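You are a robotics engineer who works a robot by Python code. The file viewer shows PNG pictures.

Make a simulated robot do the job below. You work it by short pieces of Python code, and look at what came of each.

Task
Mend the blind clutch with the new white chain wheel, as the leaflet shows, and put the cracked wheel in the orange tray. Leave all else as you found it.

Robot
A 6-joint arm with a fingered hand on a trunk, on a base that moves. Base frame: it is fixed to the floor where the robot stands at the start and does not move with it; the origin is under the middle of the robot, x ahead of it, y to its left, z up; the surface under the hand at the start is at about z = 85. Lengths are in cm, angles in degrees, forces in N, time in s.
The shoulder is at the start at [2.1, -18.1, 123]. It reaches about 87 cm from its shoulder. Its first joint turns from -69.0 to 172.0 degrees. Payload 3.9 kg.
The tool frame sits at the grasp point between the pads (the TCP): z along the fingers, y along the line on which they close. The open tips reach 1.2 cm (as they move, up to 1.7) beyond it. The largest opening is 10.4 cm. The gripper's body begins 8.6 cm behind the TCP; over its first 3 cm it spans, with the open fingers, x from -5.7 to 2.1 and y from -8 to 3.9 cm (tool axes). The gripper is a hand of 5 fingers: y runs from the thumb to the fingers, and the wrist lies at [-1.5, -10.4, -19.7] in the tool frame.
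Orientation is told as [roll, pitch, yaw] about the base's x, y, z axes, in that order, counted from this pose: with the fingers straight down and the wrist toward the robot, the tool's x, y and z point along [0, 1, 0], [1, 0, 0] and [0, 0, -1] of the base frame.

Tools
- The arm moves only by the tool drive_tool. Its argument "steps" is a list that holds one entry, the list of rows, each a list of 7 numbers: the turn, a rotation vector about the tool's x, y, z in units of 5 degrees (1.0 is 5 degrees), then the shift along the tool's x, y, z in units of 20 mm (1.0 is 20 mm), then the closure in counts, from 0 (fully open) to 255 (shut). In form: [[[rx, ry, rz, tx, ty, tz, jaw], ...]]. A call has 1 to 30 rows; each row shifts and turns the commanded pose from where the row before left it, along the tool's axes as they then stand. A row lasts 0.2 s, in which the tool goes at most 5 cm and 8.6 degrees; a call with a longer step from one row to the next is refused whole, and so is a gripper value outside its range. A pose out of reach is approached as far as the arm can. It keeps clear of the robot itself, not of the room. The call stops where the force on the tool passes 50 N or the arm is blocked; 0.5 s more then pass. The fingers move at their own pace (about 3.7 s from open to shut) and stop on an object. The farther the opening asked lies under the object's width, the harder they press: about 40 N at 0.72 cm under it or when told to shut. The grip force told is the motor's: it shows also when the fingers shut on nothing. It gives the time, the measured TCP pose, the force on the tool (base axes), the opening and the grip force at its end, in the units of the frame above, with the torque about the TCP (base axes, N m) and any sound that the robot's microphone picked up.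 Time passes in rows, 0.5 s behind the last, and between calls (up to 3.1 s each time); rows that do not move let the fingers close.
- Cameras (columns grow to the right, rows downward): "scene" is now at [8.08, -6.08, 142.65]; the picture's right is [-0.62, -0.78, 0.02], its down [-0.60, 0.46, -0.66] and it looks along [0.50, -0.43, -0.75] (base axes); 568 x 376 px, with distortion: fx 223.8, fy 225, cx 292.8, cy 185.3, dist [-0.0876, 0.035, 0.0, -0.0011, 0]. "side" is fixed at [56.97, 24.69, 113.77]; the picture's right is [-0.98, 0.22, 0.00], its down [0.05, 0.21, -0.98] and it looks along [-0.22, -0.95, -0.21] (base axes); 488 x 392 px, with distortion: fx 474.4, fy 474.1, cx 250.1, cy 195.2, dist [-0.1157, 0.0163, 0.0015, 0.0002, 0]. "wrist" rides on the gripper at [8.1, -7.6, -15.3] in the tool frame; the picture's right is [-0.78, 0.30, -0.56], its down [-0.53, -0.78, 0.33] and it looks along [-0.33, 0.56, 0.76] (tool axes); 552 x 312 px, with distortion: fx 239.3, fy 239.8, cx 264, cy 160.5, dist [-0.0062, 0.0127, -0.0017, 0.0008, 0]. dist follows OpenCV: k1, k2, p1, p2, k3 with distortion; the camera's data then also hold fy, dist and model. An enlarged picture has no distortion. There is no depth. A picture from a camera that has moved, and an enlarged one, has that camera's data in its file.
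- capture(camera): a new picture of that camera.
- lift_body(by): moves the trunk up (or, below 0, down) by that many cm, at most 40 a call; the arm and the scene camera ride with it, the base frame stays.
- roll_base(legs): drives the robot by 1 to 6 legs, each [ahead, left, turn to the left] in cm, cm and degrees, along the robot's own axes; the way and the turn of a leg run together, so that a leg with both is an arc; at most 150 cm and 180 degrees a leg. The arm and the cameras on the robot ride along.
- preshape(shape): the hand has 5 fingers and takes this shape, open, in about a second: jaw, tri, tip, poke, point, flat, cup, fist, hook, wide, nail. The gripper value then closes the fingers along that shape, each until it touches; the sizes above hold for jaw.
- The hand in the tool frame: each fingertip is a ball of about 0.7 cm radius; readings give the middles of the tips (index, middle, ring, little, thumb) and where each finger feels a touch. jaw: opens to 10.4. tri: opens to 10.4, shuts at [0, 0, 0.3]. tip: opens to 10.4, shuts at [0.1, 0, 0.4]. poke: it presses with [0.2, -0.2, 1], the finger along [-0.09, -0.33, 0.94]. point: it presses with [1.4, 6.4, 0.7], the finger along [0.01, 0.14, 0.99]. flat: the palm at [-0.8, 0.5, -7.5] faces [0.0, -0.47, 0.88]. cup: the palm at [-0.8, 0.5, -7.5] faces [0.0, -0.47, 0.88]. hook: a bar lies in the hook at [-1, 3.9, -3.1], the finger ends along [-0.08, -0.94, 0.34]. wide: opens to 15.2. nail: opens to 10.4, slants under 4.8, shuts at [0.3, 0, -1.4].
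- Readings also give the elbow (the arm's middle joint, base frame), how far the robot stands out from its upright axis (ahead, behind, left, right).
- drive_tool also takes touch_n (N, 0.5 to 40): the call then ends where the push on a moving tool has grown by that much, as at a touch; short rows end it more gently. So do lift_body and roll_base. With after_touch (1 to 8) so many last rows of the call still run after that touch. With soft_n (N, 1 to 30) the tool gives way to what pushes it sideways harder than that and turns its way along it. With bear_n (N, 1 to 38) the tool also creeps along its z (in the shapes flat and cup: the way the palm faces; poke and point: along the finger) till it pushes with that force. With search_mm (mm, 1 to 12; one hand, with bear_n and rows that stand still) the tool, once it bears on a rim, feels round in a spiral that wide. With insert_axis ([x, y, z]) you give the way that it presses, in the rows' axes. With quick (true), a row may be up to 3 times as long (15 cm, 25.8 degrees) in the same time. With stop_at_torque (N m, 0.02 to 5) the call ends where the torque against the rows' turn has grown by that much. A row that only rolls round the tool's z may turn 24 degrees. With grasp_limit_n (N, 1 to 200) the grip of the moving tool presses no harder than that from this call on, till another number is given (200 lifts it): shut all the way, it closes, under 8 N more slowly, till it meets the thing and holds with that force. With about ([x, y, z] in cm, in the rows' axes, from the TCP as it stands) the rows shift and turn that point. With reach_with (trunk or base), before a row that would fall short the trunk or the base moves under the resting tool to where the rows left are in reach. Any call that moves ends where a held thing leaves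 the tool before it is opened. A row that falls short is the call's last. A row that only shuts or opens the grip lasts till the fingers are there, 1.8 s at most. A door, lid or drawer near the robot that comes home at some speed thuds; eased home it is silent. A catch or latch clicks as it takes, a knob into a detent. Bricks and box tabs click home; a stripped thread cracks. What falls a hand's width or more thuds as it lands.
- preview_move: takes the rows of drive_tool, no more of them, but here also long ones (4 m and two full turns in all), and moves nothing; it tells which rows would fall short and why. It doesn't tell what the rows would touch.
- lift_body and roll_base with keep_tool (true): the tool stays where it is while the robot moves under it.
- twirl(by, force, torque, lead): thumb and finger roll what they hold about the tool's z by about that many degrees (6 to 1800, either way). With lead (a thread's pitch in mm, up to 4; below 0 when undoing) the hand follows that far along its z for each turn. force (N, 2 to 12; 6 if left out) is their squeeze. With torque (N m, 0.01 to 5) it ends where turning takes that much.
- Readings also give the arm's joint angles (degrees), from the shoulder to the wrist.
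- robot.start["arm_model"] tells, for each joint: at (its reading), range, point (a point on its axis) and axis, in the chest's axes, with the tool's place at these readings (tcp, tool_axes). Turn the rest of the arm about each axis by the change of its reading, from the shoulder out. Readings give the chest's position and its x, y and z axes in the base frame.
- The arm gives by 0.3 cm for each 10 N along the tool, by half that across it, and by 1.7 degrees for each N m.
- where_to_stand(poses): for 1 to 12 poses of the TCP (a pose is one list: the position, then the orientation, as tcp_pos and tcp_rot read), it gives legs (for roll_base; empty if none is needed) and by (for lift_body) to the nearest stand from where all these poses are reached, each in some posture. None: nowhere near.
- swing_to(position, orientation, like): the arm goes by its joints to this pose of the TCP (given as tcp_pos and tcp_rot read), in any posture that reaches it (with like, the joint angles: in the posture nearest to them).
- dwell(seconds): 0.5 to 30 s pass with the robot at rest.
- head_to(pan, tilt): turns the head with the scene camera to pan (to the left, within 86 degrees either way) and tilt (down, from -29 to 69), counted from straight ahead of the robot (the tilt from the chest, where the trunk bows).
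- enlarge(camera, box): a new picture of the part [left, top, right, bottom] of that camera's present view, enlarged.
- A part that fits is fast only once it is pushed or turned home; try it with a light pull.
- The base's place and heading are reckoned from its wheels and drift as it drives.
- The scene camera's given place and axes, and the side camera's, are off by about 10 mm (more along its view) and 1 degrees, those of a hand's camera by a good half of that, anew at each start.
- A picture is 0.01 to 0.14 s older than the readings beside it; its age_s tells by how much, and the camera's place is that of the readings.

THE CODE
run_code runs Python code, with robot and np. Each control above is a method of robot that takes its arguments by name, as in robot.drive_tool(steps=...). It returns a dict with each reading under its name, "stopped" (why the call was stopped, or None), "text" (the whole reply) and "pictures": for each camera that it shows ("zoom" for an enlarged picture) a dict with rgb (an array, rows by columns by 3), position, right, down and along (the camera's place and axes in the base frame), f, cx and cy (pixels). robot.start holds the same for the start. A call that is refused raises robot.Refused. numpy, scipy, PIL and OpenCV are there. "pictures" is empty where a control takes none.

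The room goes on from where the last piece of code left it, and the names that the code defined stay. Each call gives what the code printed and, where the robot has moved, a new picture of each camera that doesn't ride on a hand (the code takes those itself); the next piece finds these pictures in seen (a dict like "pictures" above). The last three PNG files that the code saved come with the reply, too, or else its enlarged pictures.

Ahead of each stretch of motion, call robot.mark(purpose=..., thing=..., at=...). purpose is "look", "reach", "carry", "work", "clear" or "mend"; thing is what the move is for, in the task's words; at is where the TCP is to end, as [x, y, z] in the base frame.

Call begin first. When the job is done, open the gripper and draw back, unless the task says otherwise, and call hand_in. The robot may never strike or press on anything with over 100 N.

Request:
begin()

```text
The code runs in /workdir/runs/start0.
clock: 0.0
tcp_pos: [38.66, -21.9, 106.6]
tcp_rot: [0.0, -0.1, 0.0]
ft_force: [-0.2, -0.2, 0.7]
moment: [-0.02, 0.03, 0.03]
width: 10.39
gripper_force: 0.0
shape: jaw
fingertips: [[0.55, 5.83, 0.28], [-1.14, 5.96, 0.39], [-2.81, 5.92, 0.01], [-4.32, 5.74, -1.85], [0.03, -5.85, 0.22]]
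joint angles: [34.2, 44.3, 0.0, 133.0, -130.0, 114.8, -148.5]
elbow: [17.12, -41.13, 104.65]
trunk travel left (down, up): [-33.5, 12.3]
robot x, y, heading: [-0.09, -0.08, 0.0]
stands out: [46.3, 28.4, 28.4, 49.5]
chest position: [-1.83, -0.38, 123.05]
chest axes: [[0.9991, 0.0001, -0.0418], [0.0, 1.0, 0.0031], [0.0418, -0.0031, 0.9991]]
head pan, tilt: [-38.6, 46.7]
at 0 s; pictures: scene, side
```

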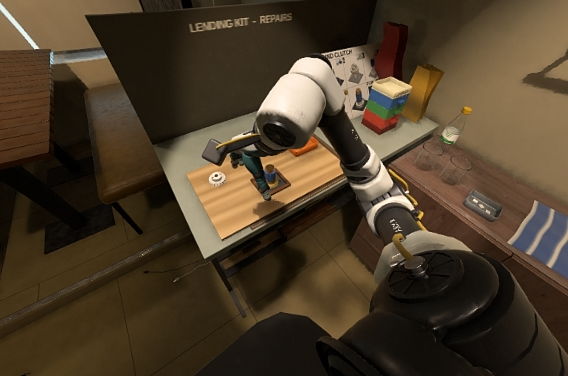

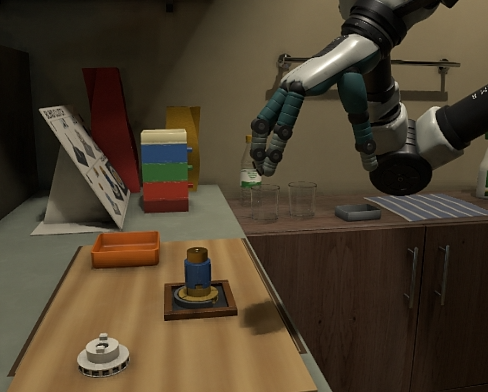

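```python
from PIL import Image
import json
print(robot.start.keys())
print(robot.start['arm_model'])
def save(p,name):
    Image.fromarray(np.asarray(p['rgb']).astype(np.uint8)).save(name)
r=robot.enlarge(camera='scene',box=[310,35,400,125]); save(r['pictures']['zoom'],'a.png'); print(r['text'])
r=robot.enlarge(camera='side',box=[150,235,250,330]); save(r['pictures']['zoom'],'b.png')
r=robot.enlarge(camera='side',box=[65,320,145,390]); save(r['pictures']['zoom'],'c.png')
print({k:(v if k!='rgb' else v.shape) for k,v in r['pictures']['zoom'].items()})
```

```text
dict_keys(['stopped', 'text', 'clock', 'tcp_pos', 'tcp_rot', 'ft_force', 'moment', 'width', 'gripper_force', 'shape', 'fingertips', 'joint angles', 'elbow', 'trunk travel left (down, up)', 'robot x, y, heading', 'stands out', 'chest position', 'chest axes', 'head pan, tilt', 'pictures', 'arm_model'])
{'at': [34.16, 44.31, 0.0, 132.96, -130.04, 114.84, -148.46], 'range': [[-66.0, 170.0], [-23.0, 147.0], [0.0, 0.0], [2.0, 144.0], [-164.0, 164.0], [-115.0, 115.0], [-172.0, 172.0]], 'point': [[3.9, -10.78, 0.14], [3.9, -17.75, 0.16], [7.89, -24.71, -5.7], [19.68, -40.93, -17.68], [25.45, -37.81, -9.93], [29.78, -22.7, 4.75], [33.27, -22.72, 0.5]], 'axis': [[-0.0001, -1.0, 0.0031], [-0.827, -0.0016, -0.5622], [0.0, 0.0, 0.0], [-0.3928, -0.7138, 0.5799], [0.3311, 0.4785, 0.8133], [-0.4041, 0.8507, -0.3361], [0.6348, -0.0037, -0.7727]], 'slides': [False, False, False, False, False, False, False], 'tcp': [41.04, -21.29, -14.52], 'tool_axes': [[0.0001, 1.0, -0.0047], [0.9991, 0.0001, 0.0419], [0.0419, -0.0047, -0.9991]]}
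3.90 times; it has an f, cx and cy of its own
{'position': array([ 56.97,  24.69, 113.77]), 'right': array([-0.9751,  0.2219,  0.    ]), 'down': array([ 0.047 ,  0.2064, -0.9773]), 'along': array([-0.2168, -0.953 , -0.2117]), 'f': 2456.6, 'cx': 1017.3, 'cy': -655.0, 'age_s': 0.123, 'rgb': (392, 488, 3)}
at 0 s; pictures: a.png, b.png, c.png
```

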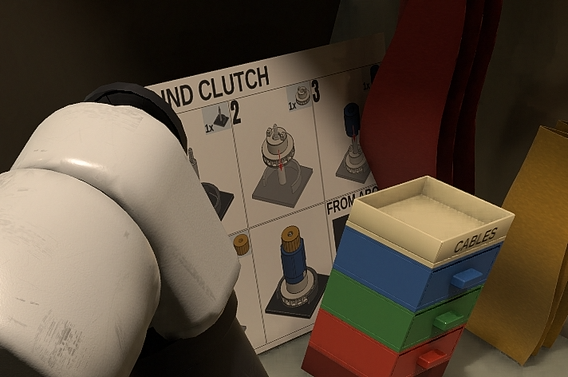

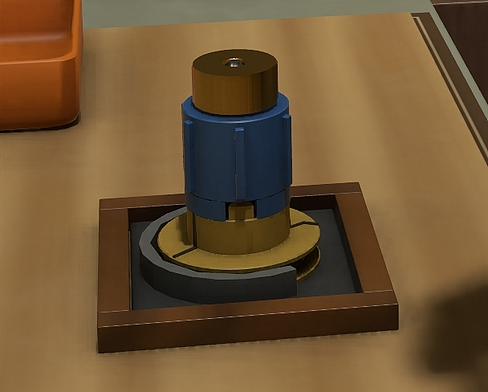

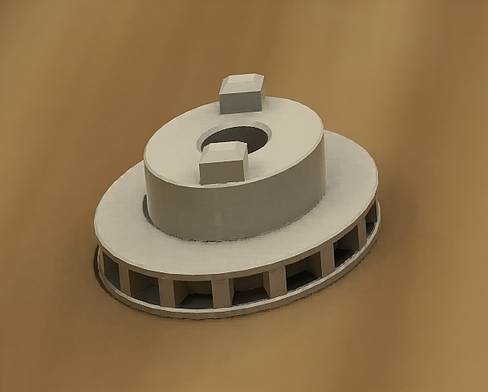

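```python
r=robot.capture(camera='wrist'); save(r['pictures']['wrist'],'a.png'); print({k:(v if k!='rgb' else v.shape) for k,v in r['pictures']['wrist'].items()})
r=robot.enlarge(camera='side',box=[20,95,160,240]); save(r['pictures']['zoom'],'b.png')
r=robot.enlarge(camera='scene',box=[195,130,325,216]); save(r['pictures']['zoom'],'c.png')
```

```text
{'position': array([ 31.11, -13.9 , 121.75]), 'right': array([ 0.2958, -0.7772,  0.5554]), 'down': array([-0.7778, -0.5335, -0.3323]), 'along': array([ 0.5545, -0.3337, -0.7623]), 'f': 239.3, 'cx': 264.0, 'cy': 160.5, 'fy': 239.8, 'dist': array([-0.0062,  0.0127, -0.0017,  0.0008,  0.    ]), 'model': 'radial', 'age_s': 0.127, 'rgb': (312, 552, 3)}
at 0 s; pictures: a.png, b.png, c.png
```

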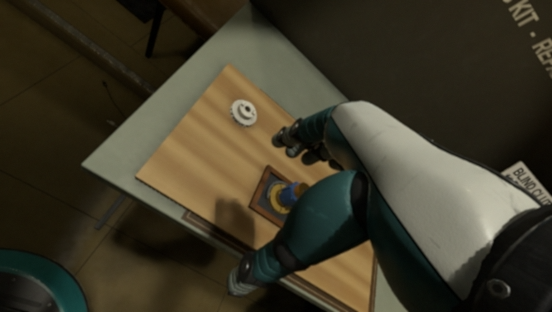

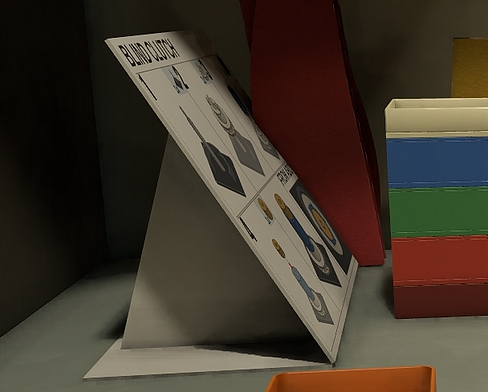

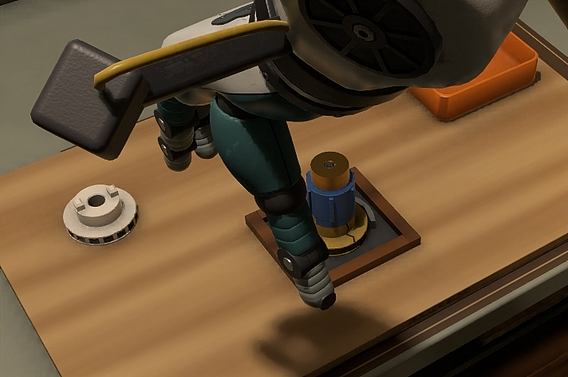

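```python
import cv2
def zoom(cam,box):
    return robot.enlarge(camera=cam,box=box)['pictures']['zoom']
def ray(p,u,v):
    if 'dist' in p and p['dist'] is not None:
        K=np.array([[p['f'],0,p['cx']],[0,p.get('fy',p['f']),p['cy']],[0,0,1]])
        x,y=cv2.undistortPoints(np.array([[[u,v]]],float),K,np.array(p['dist'],float))[0,0]
    else:
        x=(u-p['cx'])/p['f']; y=(v-p['cy'])/p.get('fy',p['f'])
    d=np.array(p['right'])*x+np.array(p['down'])*y+np.array(p['along'])
    return np.array(p['position'],float), d/np.linalg.norm(d)
def proj(p,P):
    P=np.atleast_2d(np.array(P,float))-np.array(p['position'])
    x=P@np.array(p['right']);y=P@np.array(p['down']);z=P@np.array(p['along'])
    x=x/z;y=y/z
    if 'dist' in p and p['dist'] is not None:
        k1,k2,p1,p2,k3=p['dist'];r2=x*x+y*y;s=1+k1*r2+k2*r2**2+k3*r2**3
        x,y=x*s+2*p1*x*y+p2*(r2+2*x*x),y*s+p1*(r2+2*y*y)+2*p2*x*y
    return np.c_[p['cx']+p['f']*x,p['cy']+p.get('fy',p['f'])*y]
def onz(p,u,v,z):
    o,d=ray(p,u,v); return o+d*(z-o[2])/d[2]
def tri(*obs):
    A=np.zeros((3,3));b=np.zeros(3);rs=[ray(*o) for o in obs]
    for o,d in rs:
        M=np.eye(3)-np.outer(d,d);A+=M;b+=M@o
    X=np.linalg.solve(A,b)
    return X,[float(np.linalg.norm(np.cross(X-o,d))) for o,d in rs]
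pL=zoom('side',[20,95,160,240])
# mosaic of the leaflet in 6x tiles
corn=np.array([[105,38],[192,31],[359,262],[333,364]],np.float32)
W,H=1400,1000
Hm=cv2.getPerspectiveTransform(np.array([[0,0],[W,0],[W,H],[0,H]],np.float32),corn)
gx,gy=np.meshgrid(np.arange(W),np.arange(H))
q=cv2.perspectiveTransform(np.dstack([gx,gy]).astype(np.float32),Hm)
xn=(q[...,0]-pL['cx'])/pL['f'];yn=(q[...,1]-pL['cy'])/pL['f']
acc=np.zeros((H,W,3));cnt=np.zeros((H,W,1))
for box in [[35,100,97,150],[50,125,112,175],[62,145,124,195],[75,165,137,215],[80,185,142,235]]:
    p=zoom('side',box)
    mx=(xn*p['f']+p['cx']).astype(np.float32);my=(yn*p['f']+p['cy']).astype(np.float32)
    im=cv2.remap(p['rgb'].astype(np.uint8),mx,my,cv2.INTER_CUBIC)
    m=((mx>1)&(mx<486)&(my>1)&(my<390))[...,None]
    acc+=im*m;cnt+=m
Image.fromarray(np.clip(acc/np.maximum(cnt,1)*1.6,0,255).astype(np.uint8)).save('a.png')
p=zoom('scene',[330,45,378,77]);save(p,'b.png')
p=zoom('scene',[335,78,383,118]);save(p,'c.png')
```

```text
at 0 s; pictures: a.png, b.png, c.png
```

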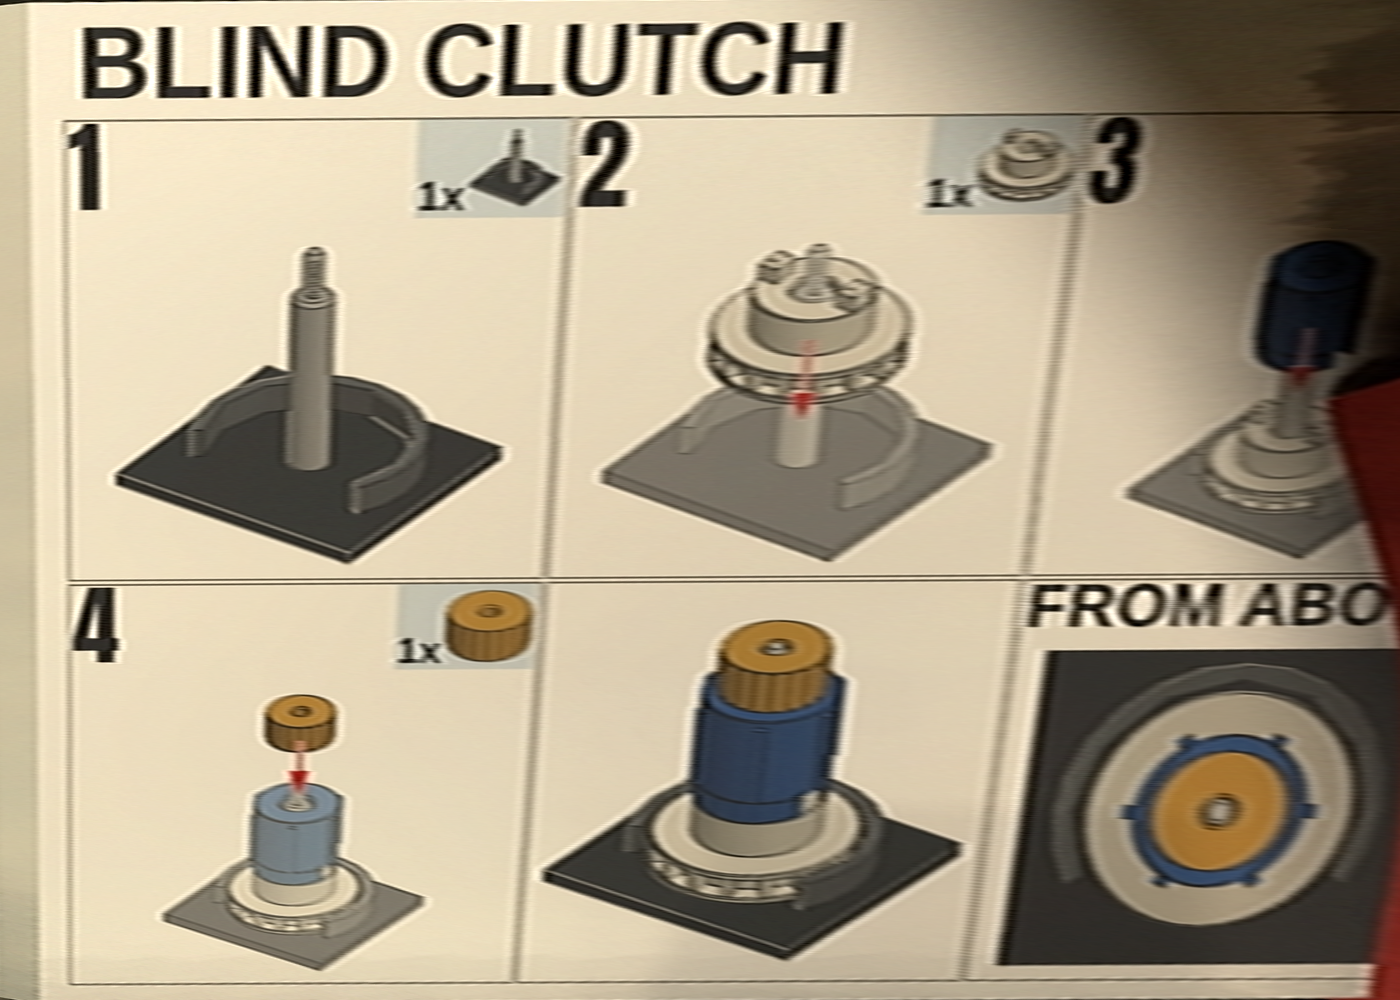

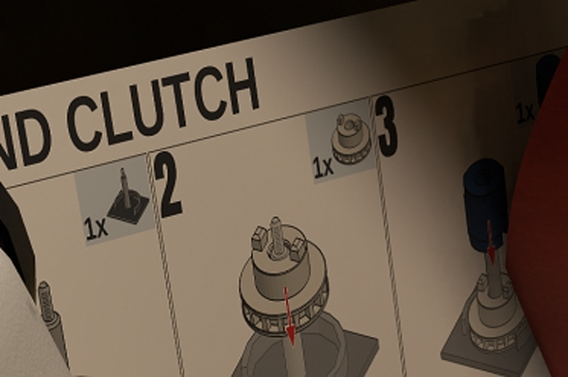

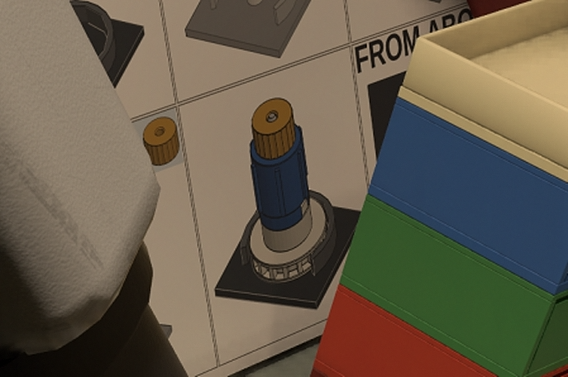

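```python
def up(p,name,s=2):
    im=Image.fromarray(np.asarray(p['rgb']).astype(np.uint8)); im.resize((im.width*s,im.height*s),Image.BICUBIC).save(name)
S0=zoom('side',[155,243,255,323]);up(S0,'a.png')
C0=zoom('scene',[240,158,306,202]);up(C0,'b.png')
W0=zoom('wrist',[225,160,345,228]);up(W0,'c.png')
for p in (S0,C0,W0): print({k:(v if k!='rgb' else v.shape) for k,v in p.items()})
```

```text
{'position': array([ 56.97,  24.69, 113.77]), 'right': array([-0.9751,  0.2219,  0.    ]), 'down': array([ 0.047 ,  0.2064, -0.9773]), 'along': array([-0.2168, -0.953 , -0.2117]), 'f': 2278.3, 'cx': 463.2, 'cy': -230.0, 'age_s': 0.123, 'rgb': (392, 488, 3)}
{'position': array([  8.08,  -6.08, 142.65]), 'right': array([-0.6238, -0.7812,  0.0237]), 'down': array([-0.5966,  0.4563, -0.6602]), 'along': array([ 0.5049, -0.426 , -0.7507]), 'f': 1914.0, 'cx': 454.6, 'cy': 233.6, 'age_s': 0.106, 'rgb': (377, 568, 3)}
{'position': array([ 31.11, -13.9 , 121.75]), 'right': array([ 0.2958, -0.7772,  0.5554]), 'down': array([-0.7778, -0.5335, -0.3323]), 'along': array([ 0.5545, -0.3337, -0.7623]), 'f': 1099.6, 'cx': 179.5, 'cy': 3.3, 'age_s': 0.127, 'rgb': (315, 552, 3)}
at 0 s; pictures: a.png, b.png, c.png
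```

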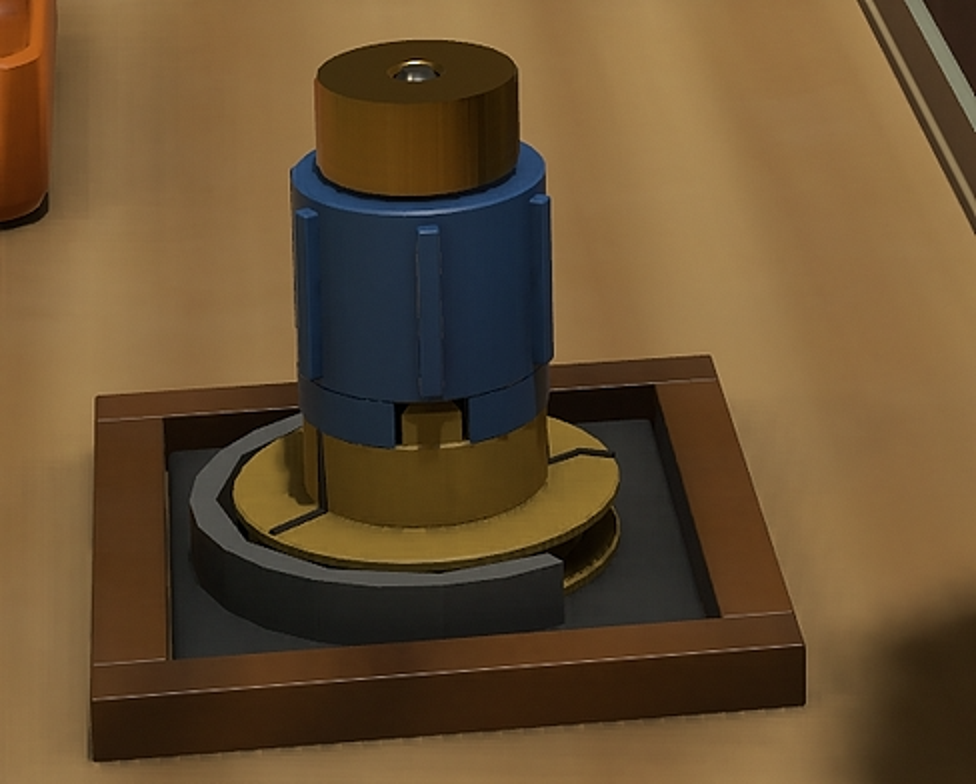

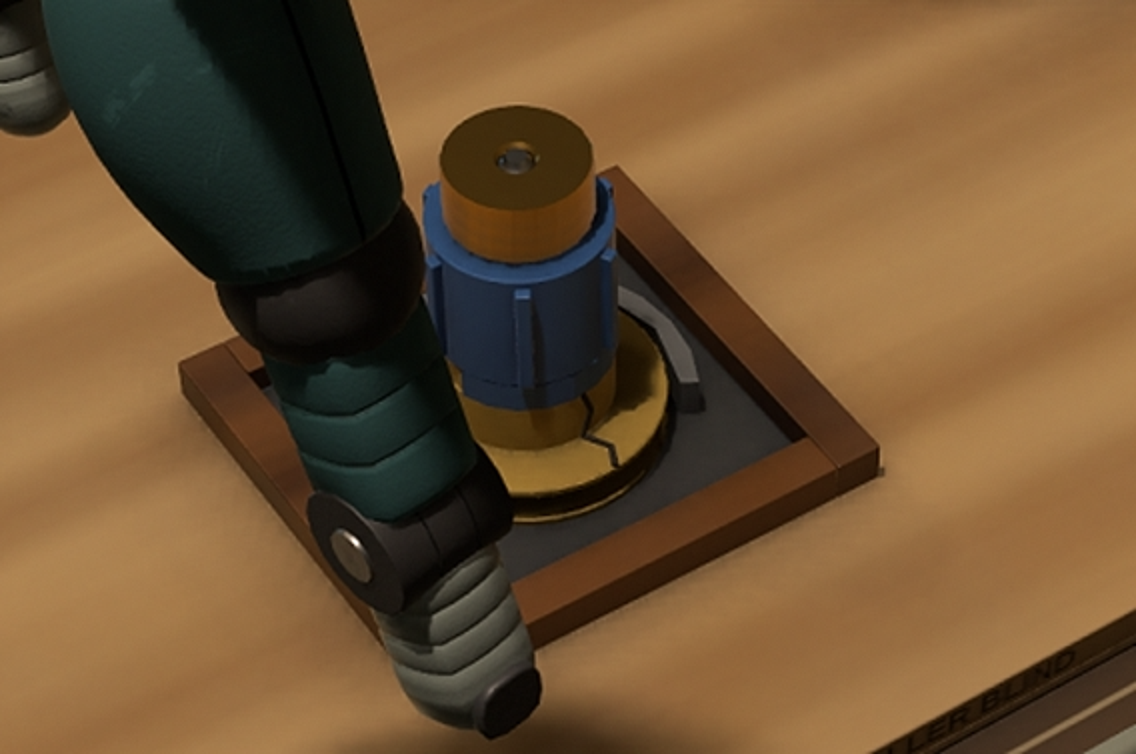

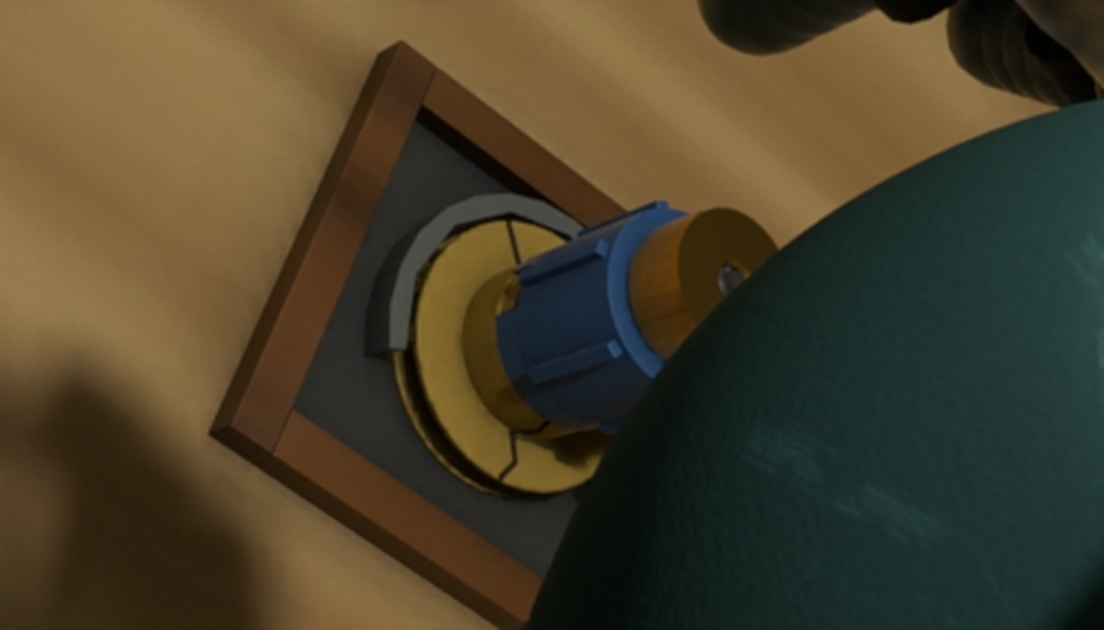

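```python
def h(p,u,v,s=2): return (p,(u+0.5)/s-0.5,(v+0.5)/s-0.5)
print('nut top',tri(h(S0,416,70),h(C0,517,158),h(W0,735,278)))
print('nut top SC',tri(h(S0,416,70),h(C0,517,158)))
print('nut top SW',tri(h(S0,416,70),h(W0,735,278)))
print('corner +x+y',tri(h(S0,91,699),h(C0,179,364),h(W0,401,41)))
print('corner -x+y',tri(h(S0,805,644),h(W0,226,427)))
print('corner -x-y',tri(h(S0,711,355),h(C0,879,446)))
print('corner +x-y',tri(h(S0,97,396),h(C0,615,166)))
S1=zoom('side',[63,322,145,388]);up(S1,'a.png')
C1=zoom('scene',[195,163,243,195]);up(C1,'b.png')
W1=zoom('wrist',[205,90,285,136]);up(W1,'c.png')
```

```text
nut top (array([ 50.76612741, -33.41200444,  94.23241817]), [0.25983441878334984, 0.7870789941204391, 0.956341210730557])
nut top SC (array([ 50.82852516, -32.59174741,  94.21755176]), [0.024292710267303584, 0.024292710267314926])
nut top SW (array([ 50.84126719, -34.63684832,  93.7937282 ]), [0.3163568655234983, 0.3163568655235002])
corner +x+y (array([ 55.53169225, -28.60037799,  87.9273947 ]), [0.1923095048570635, 1.0218678707614768, 1.139158340488184])
corner -x+y (array([ 46.47867464, -29.35367764,  87.25955474]), [0.20619891415272404, 0.20619891415271357])
corner -x-y (array([ 45.98933532, -37.24345085,  87.78237511]), [0.19671033899854126, 0.19671033899853319])
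corner +x-y (array([ 54.95802066, -37.47185656,  87.9925784 ]), [0.05344155469330253, 0.05344155469331068])
at 0 s; pictures: a.png, b.png, c.png
```

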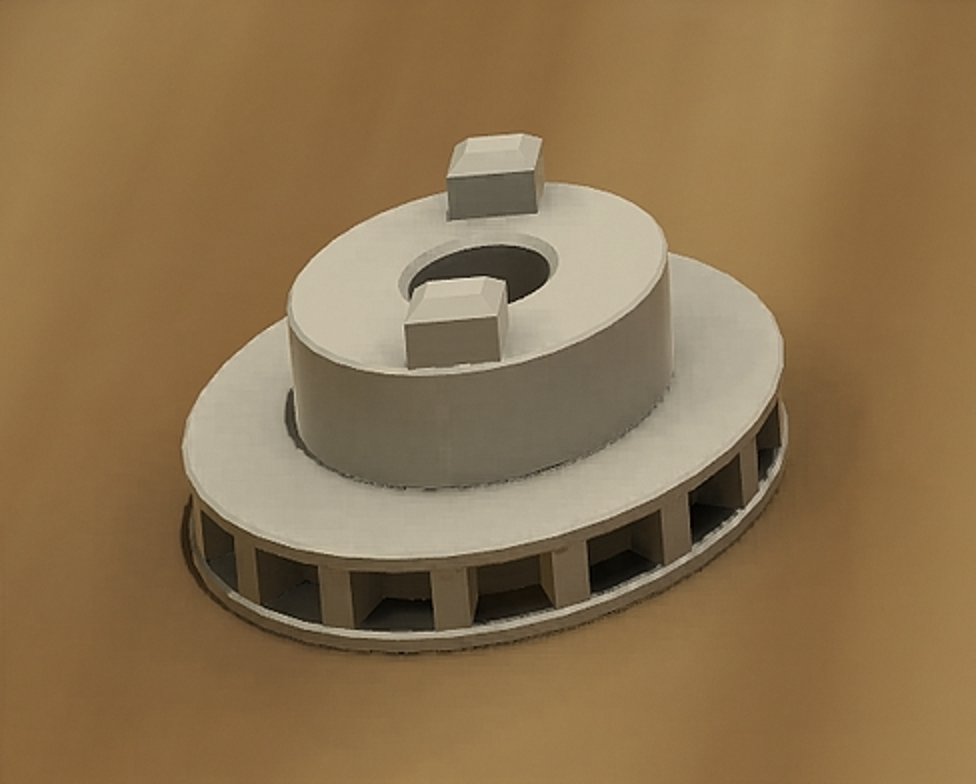

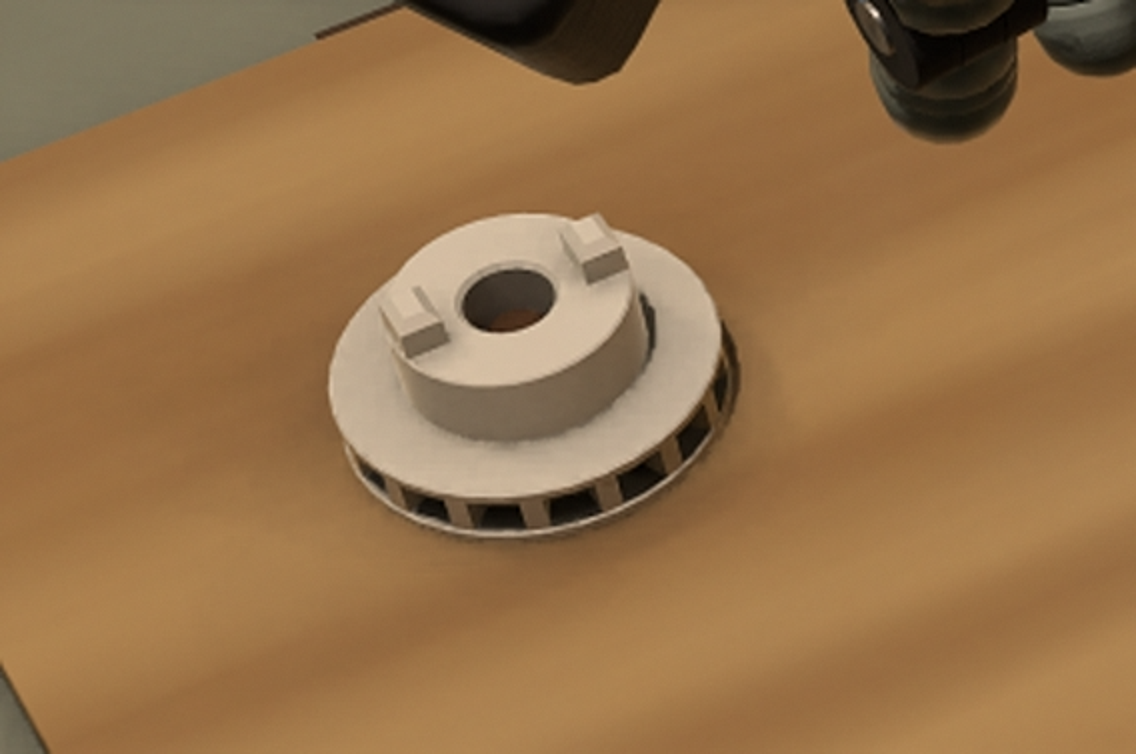

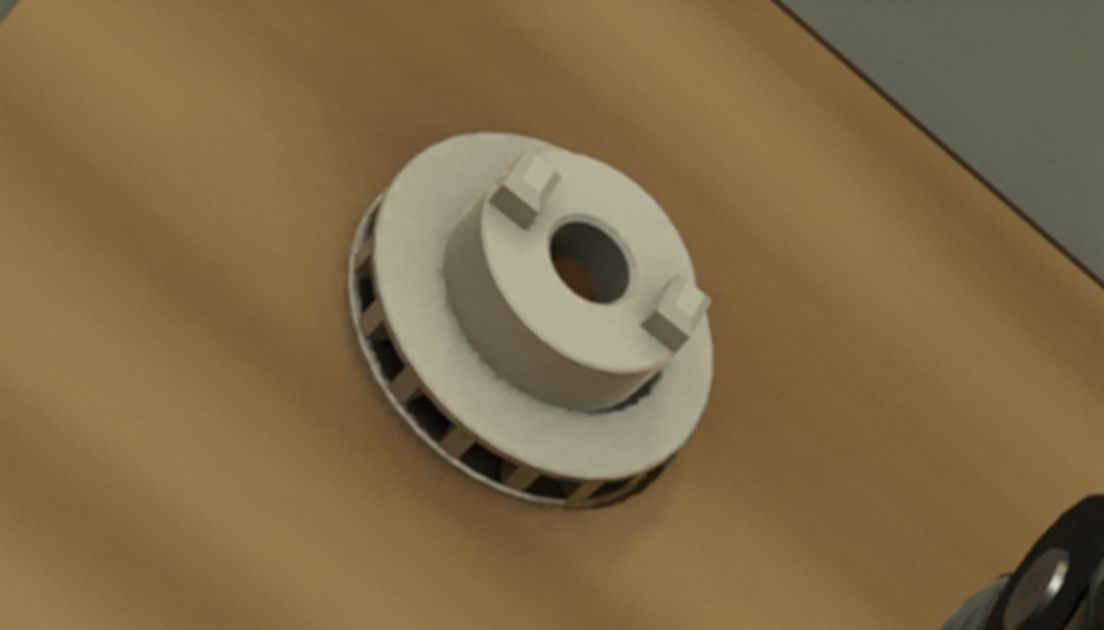

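```python
print('wheel hole',tri(h(S1,479,274),h(C1,508,297),h(W1,592,259)))
S2=zoom('side',[240,80,390,200]);up(S2,'a.png')
C2=zoom('scene',[215,140,305,205]);up(C2,'b.png')
W2=zoom('wrist',[200,110,400,310]);up(W2,'c.png')
from scipy.spatial.transform import Rotation as Rot
R0=np.array([[0,1,0],[1,0,0],[0,0,-1]],float).T
def Rtool(rot): return Rot.from_euler('xyz',rot,degrees=True).as_matrix()@R0
def tips(r): return np.array(r['tcp_pos'])+np.array(r['fingertips'])@Rtool(r['tcp_rot']).T
st0=robot.start
T=tips(st0);print(T)
for p in (S2,C2,W2): print((proj(p,T)+.5)*2-.5)
```

```text
wheel hole (array([ 62.26449421, -20.06533178,  89.3475222 ]), [0.30192737604552883, 1.1533295505238226, 1.225095587233146])
[[ 44.49047981 -21.35       106.33017569]
 [ 44.6206716  -23.04       106.22040275]
 [ 44.58000844 -24.71       106.60033236]
 [ 44.3967624  -26.22       108.46001537]
 [ 32.81039288 -21.87       106.36979016]]
[[188.52918766 574.71912341]
 [153.95110331 566.0936116 ]
 [131.74870503 529.13349505]
 [121.31429726 409.88672868]
 [849.73498683 543.98721266]]
[[376.27573927 293.02571283]
 [445.74542394 259.1261346 ]
 [514.12724997 213.49674315]
 [572.6320069  119.95169103]
 [732.20291489 636.20827044]]
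[[480.81441542 113.05023677]
 [522.88356275 142.63834822]
 [571.74920461 169.28503116]
 [652.86987091 181.28350551]
 [349.15658086 553.09620307]]
at 0 s; pictures: a.png, b.png, c.png
```

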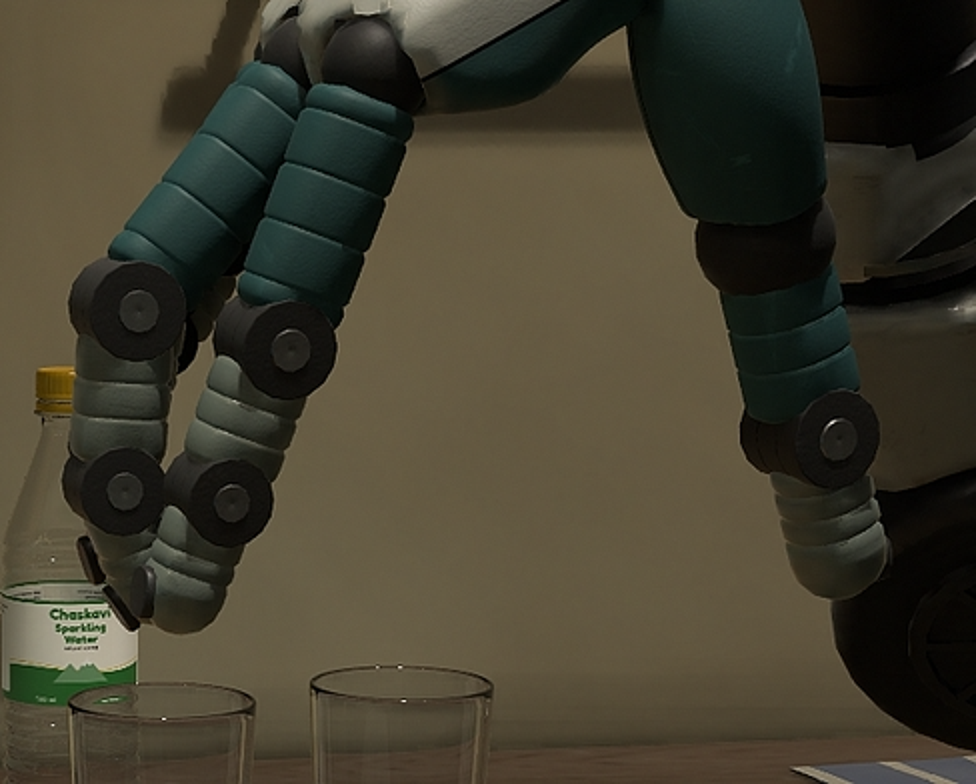

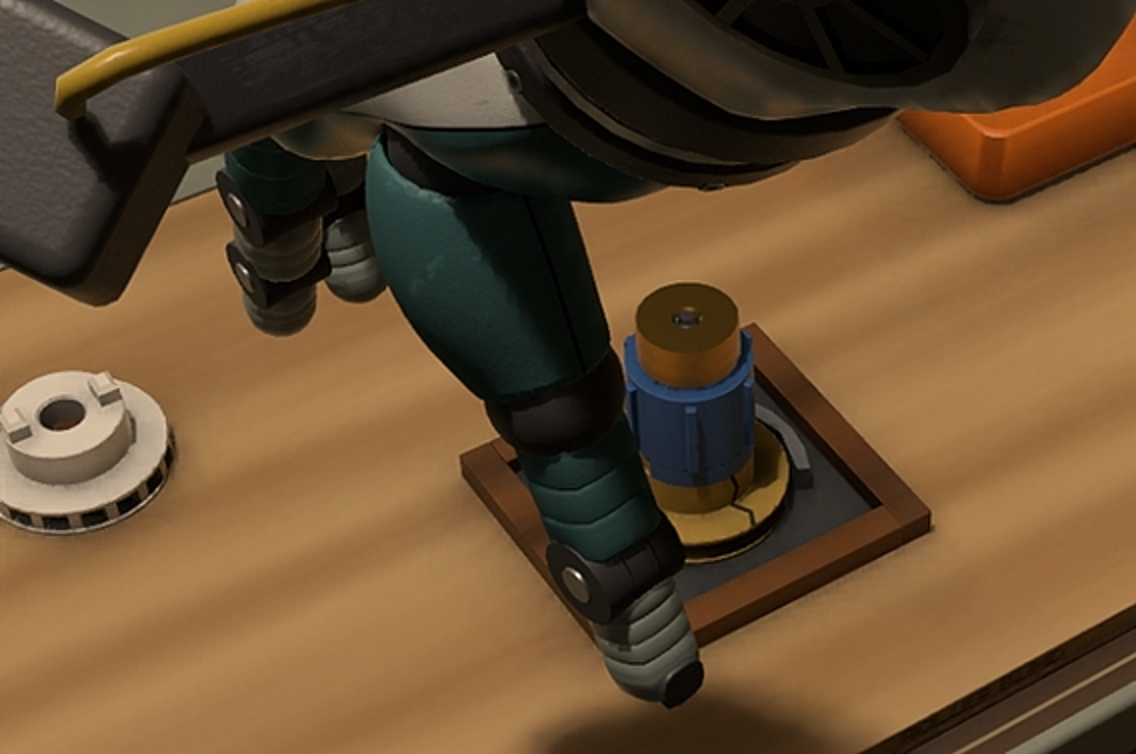

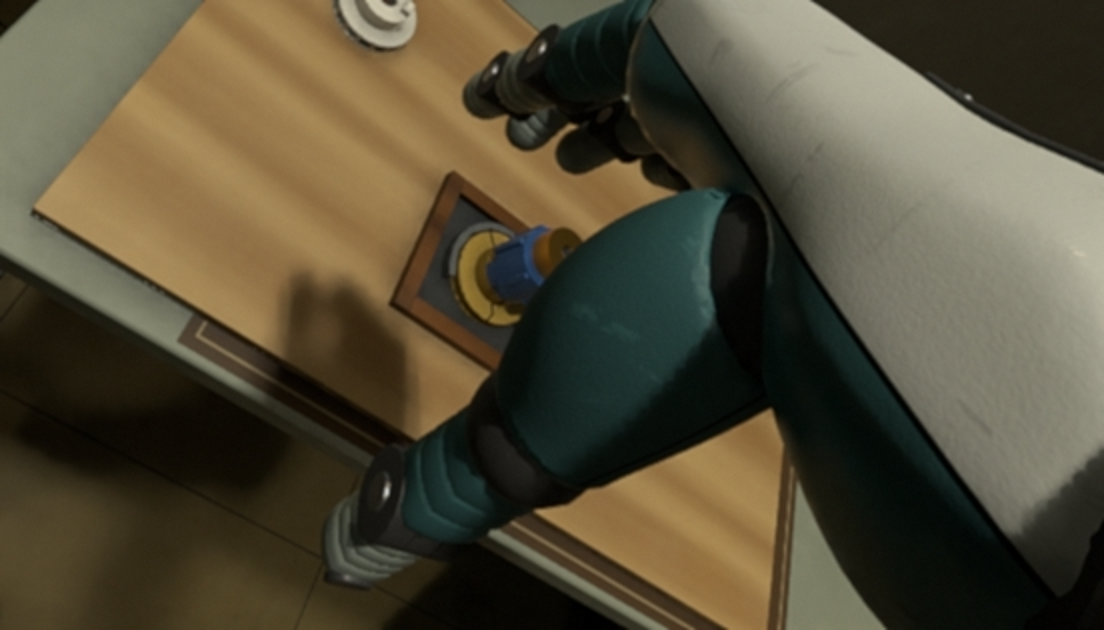

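```python
C3=zoom('scene',[145,135,335,262]);up(C3,'a.png')
W3=zoom('wrist',[70,50,320,192]);up(W3,'b.png')
S3=zoom('side',[60,150,270,320]);up(S3,'c.png')
```

```text
at 0 s; pictures: a.png, b.png, c.png
```

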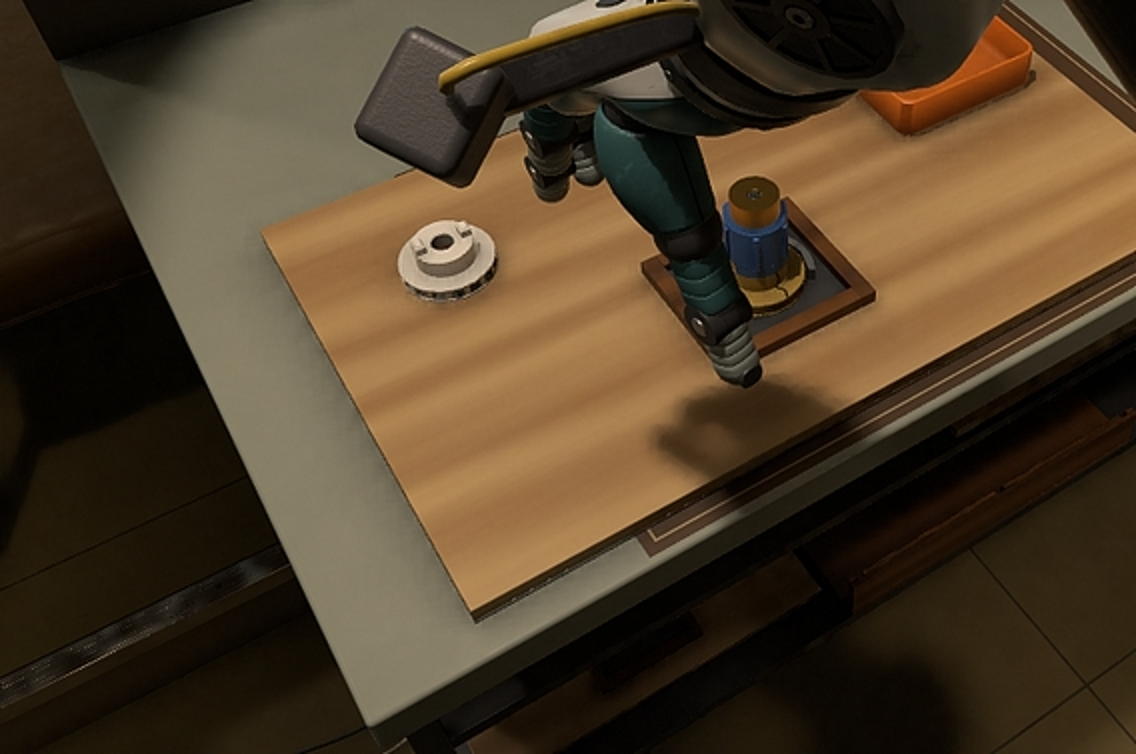

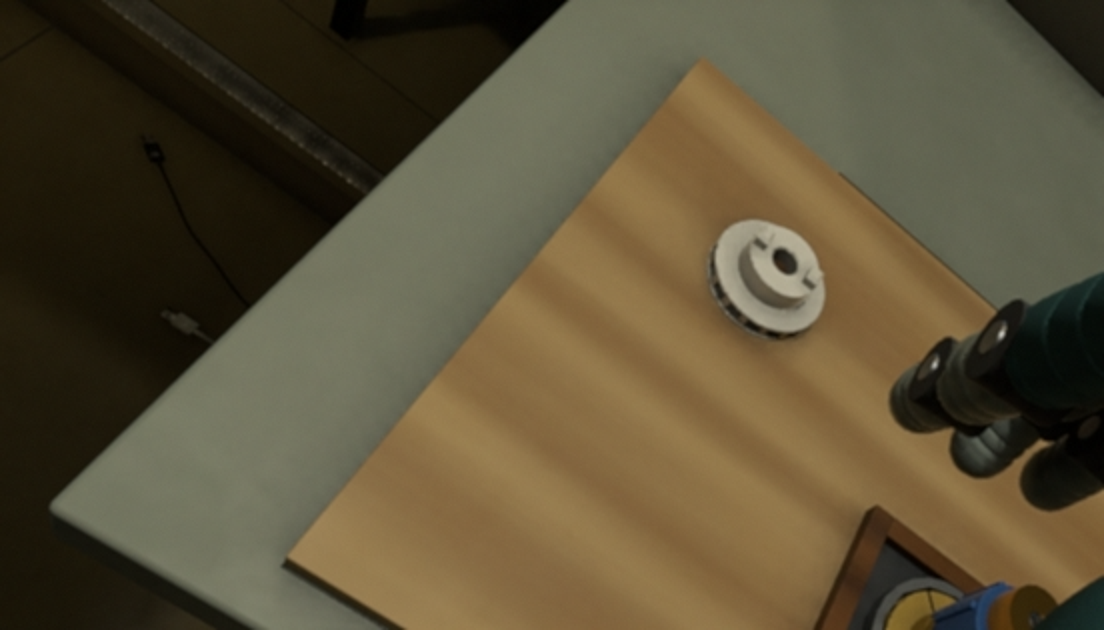

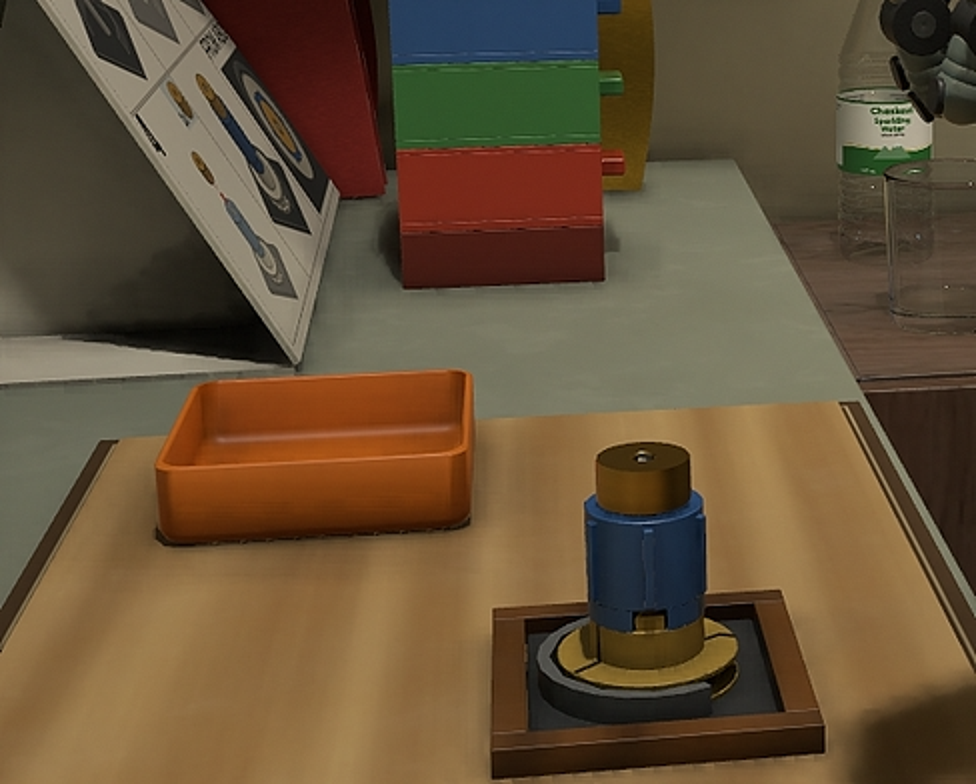

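```python
C4=zoom('scene',[345,70,445,137]);up(C4,'a.png')
S4=zoom('side',[110,122,230,218]);up(S4,'b.png')
C5=zoom('scene',[275,125,355,178]);up(C5,'c.png')
```

```text
at 0 s; pictures: a.png, b.png, c.png
```

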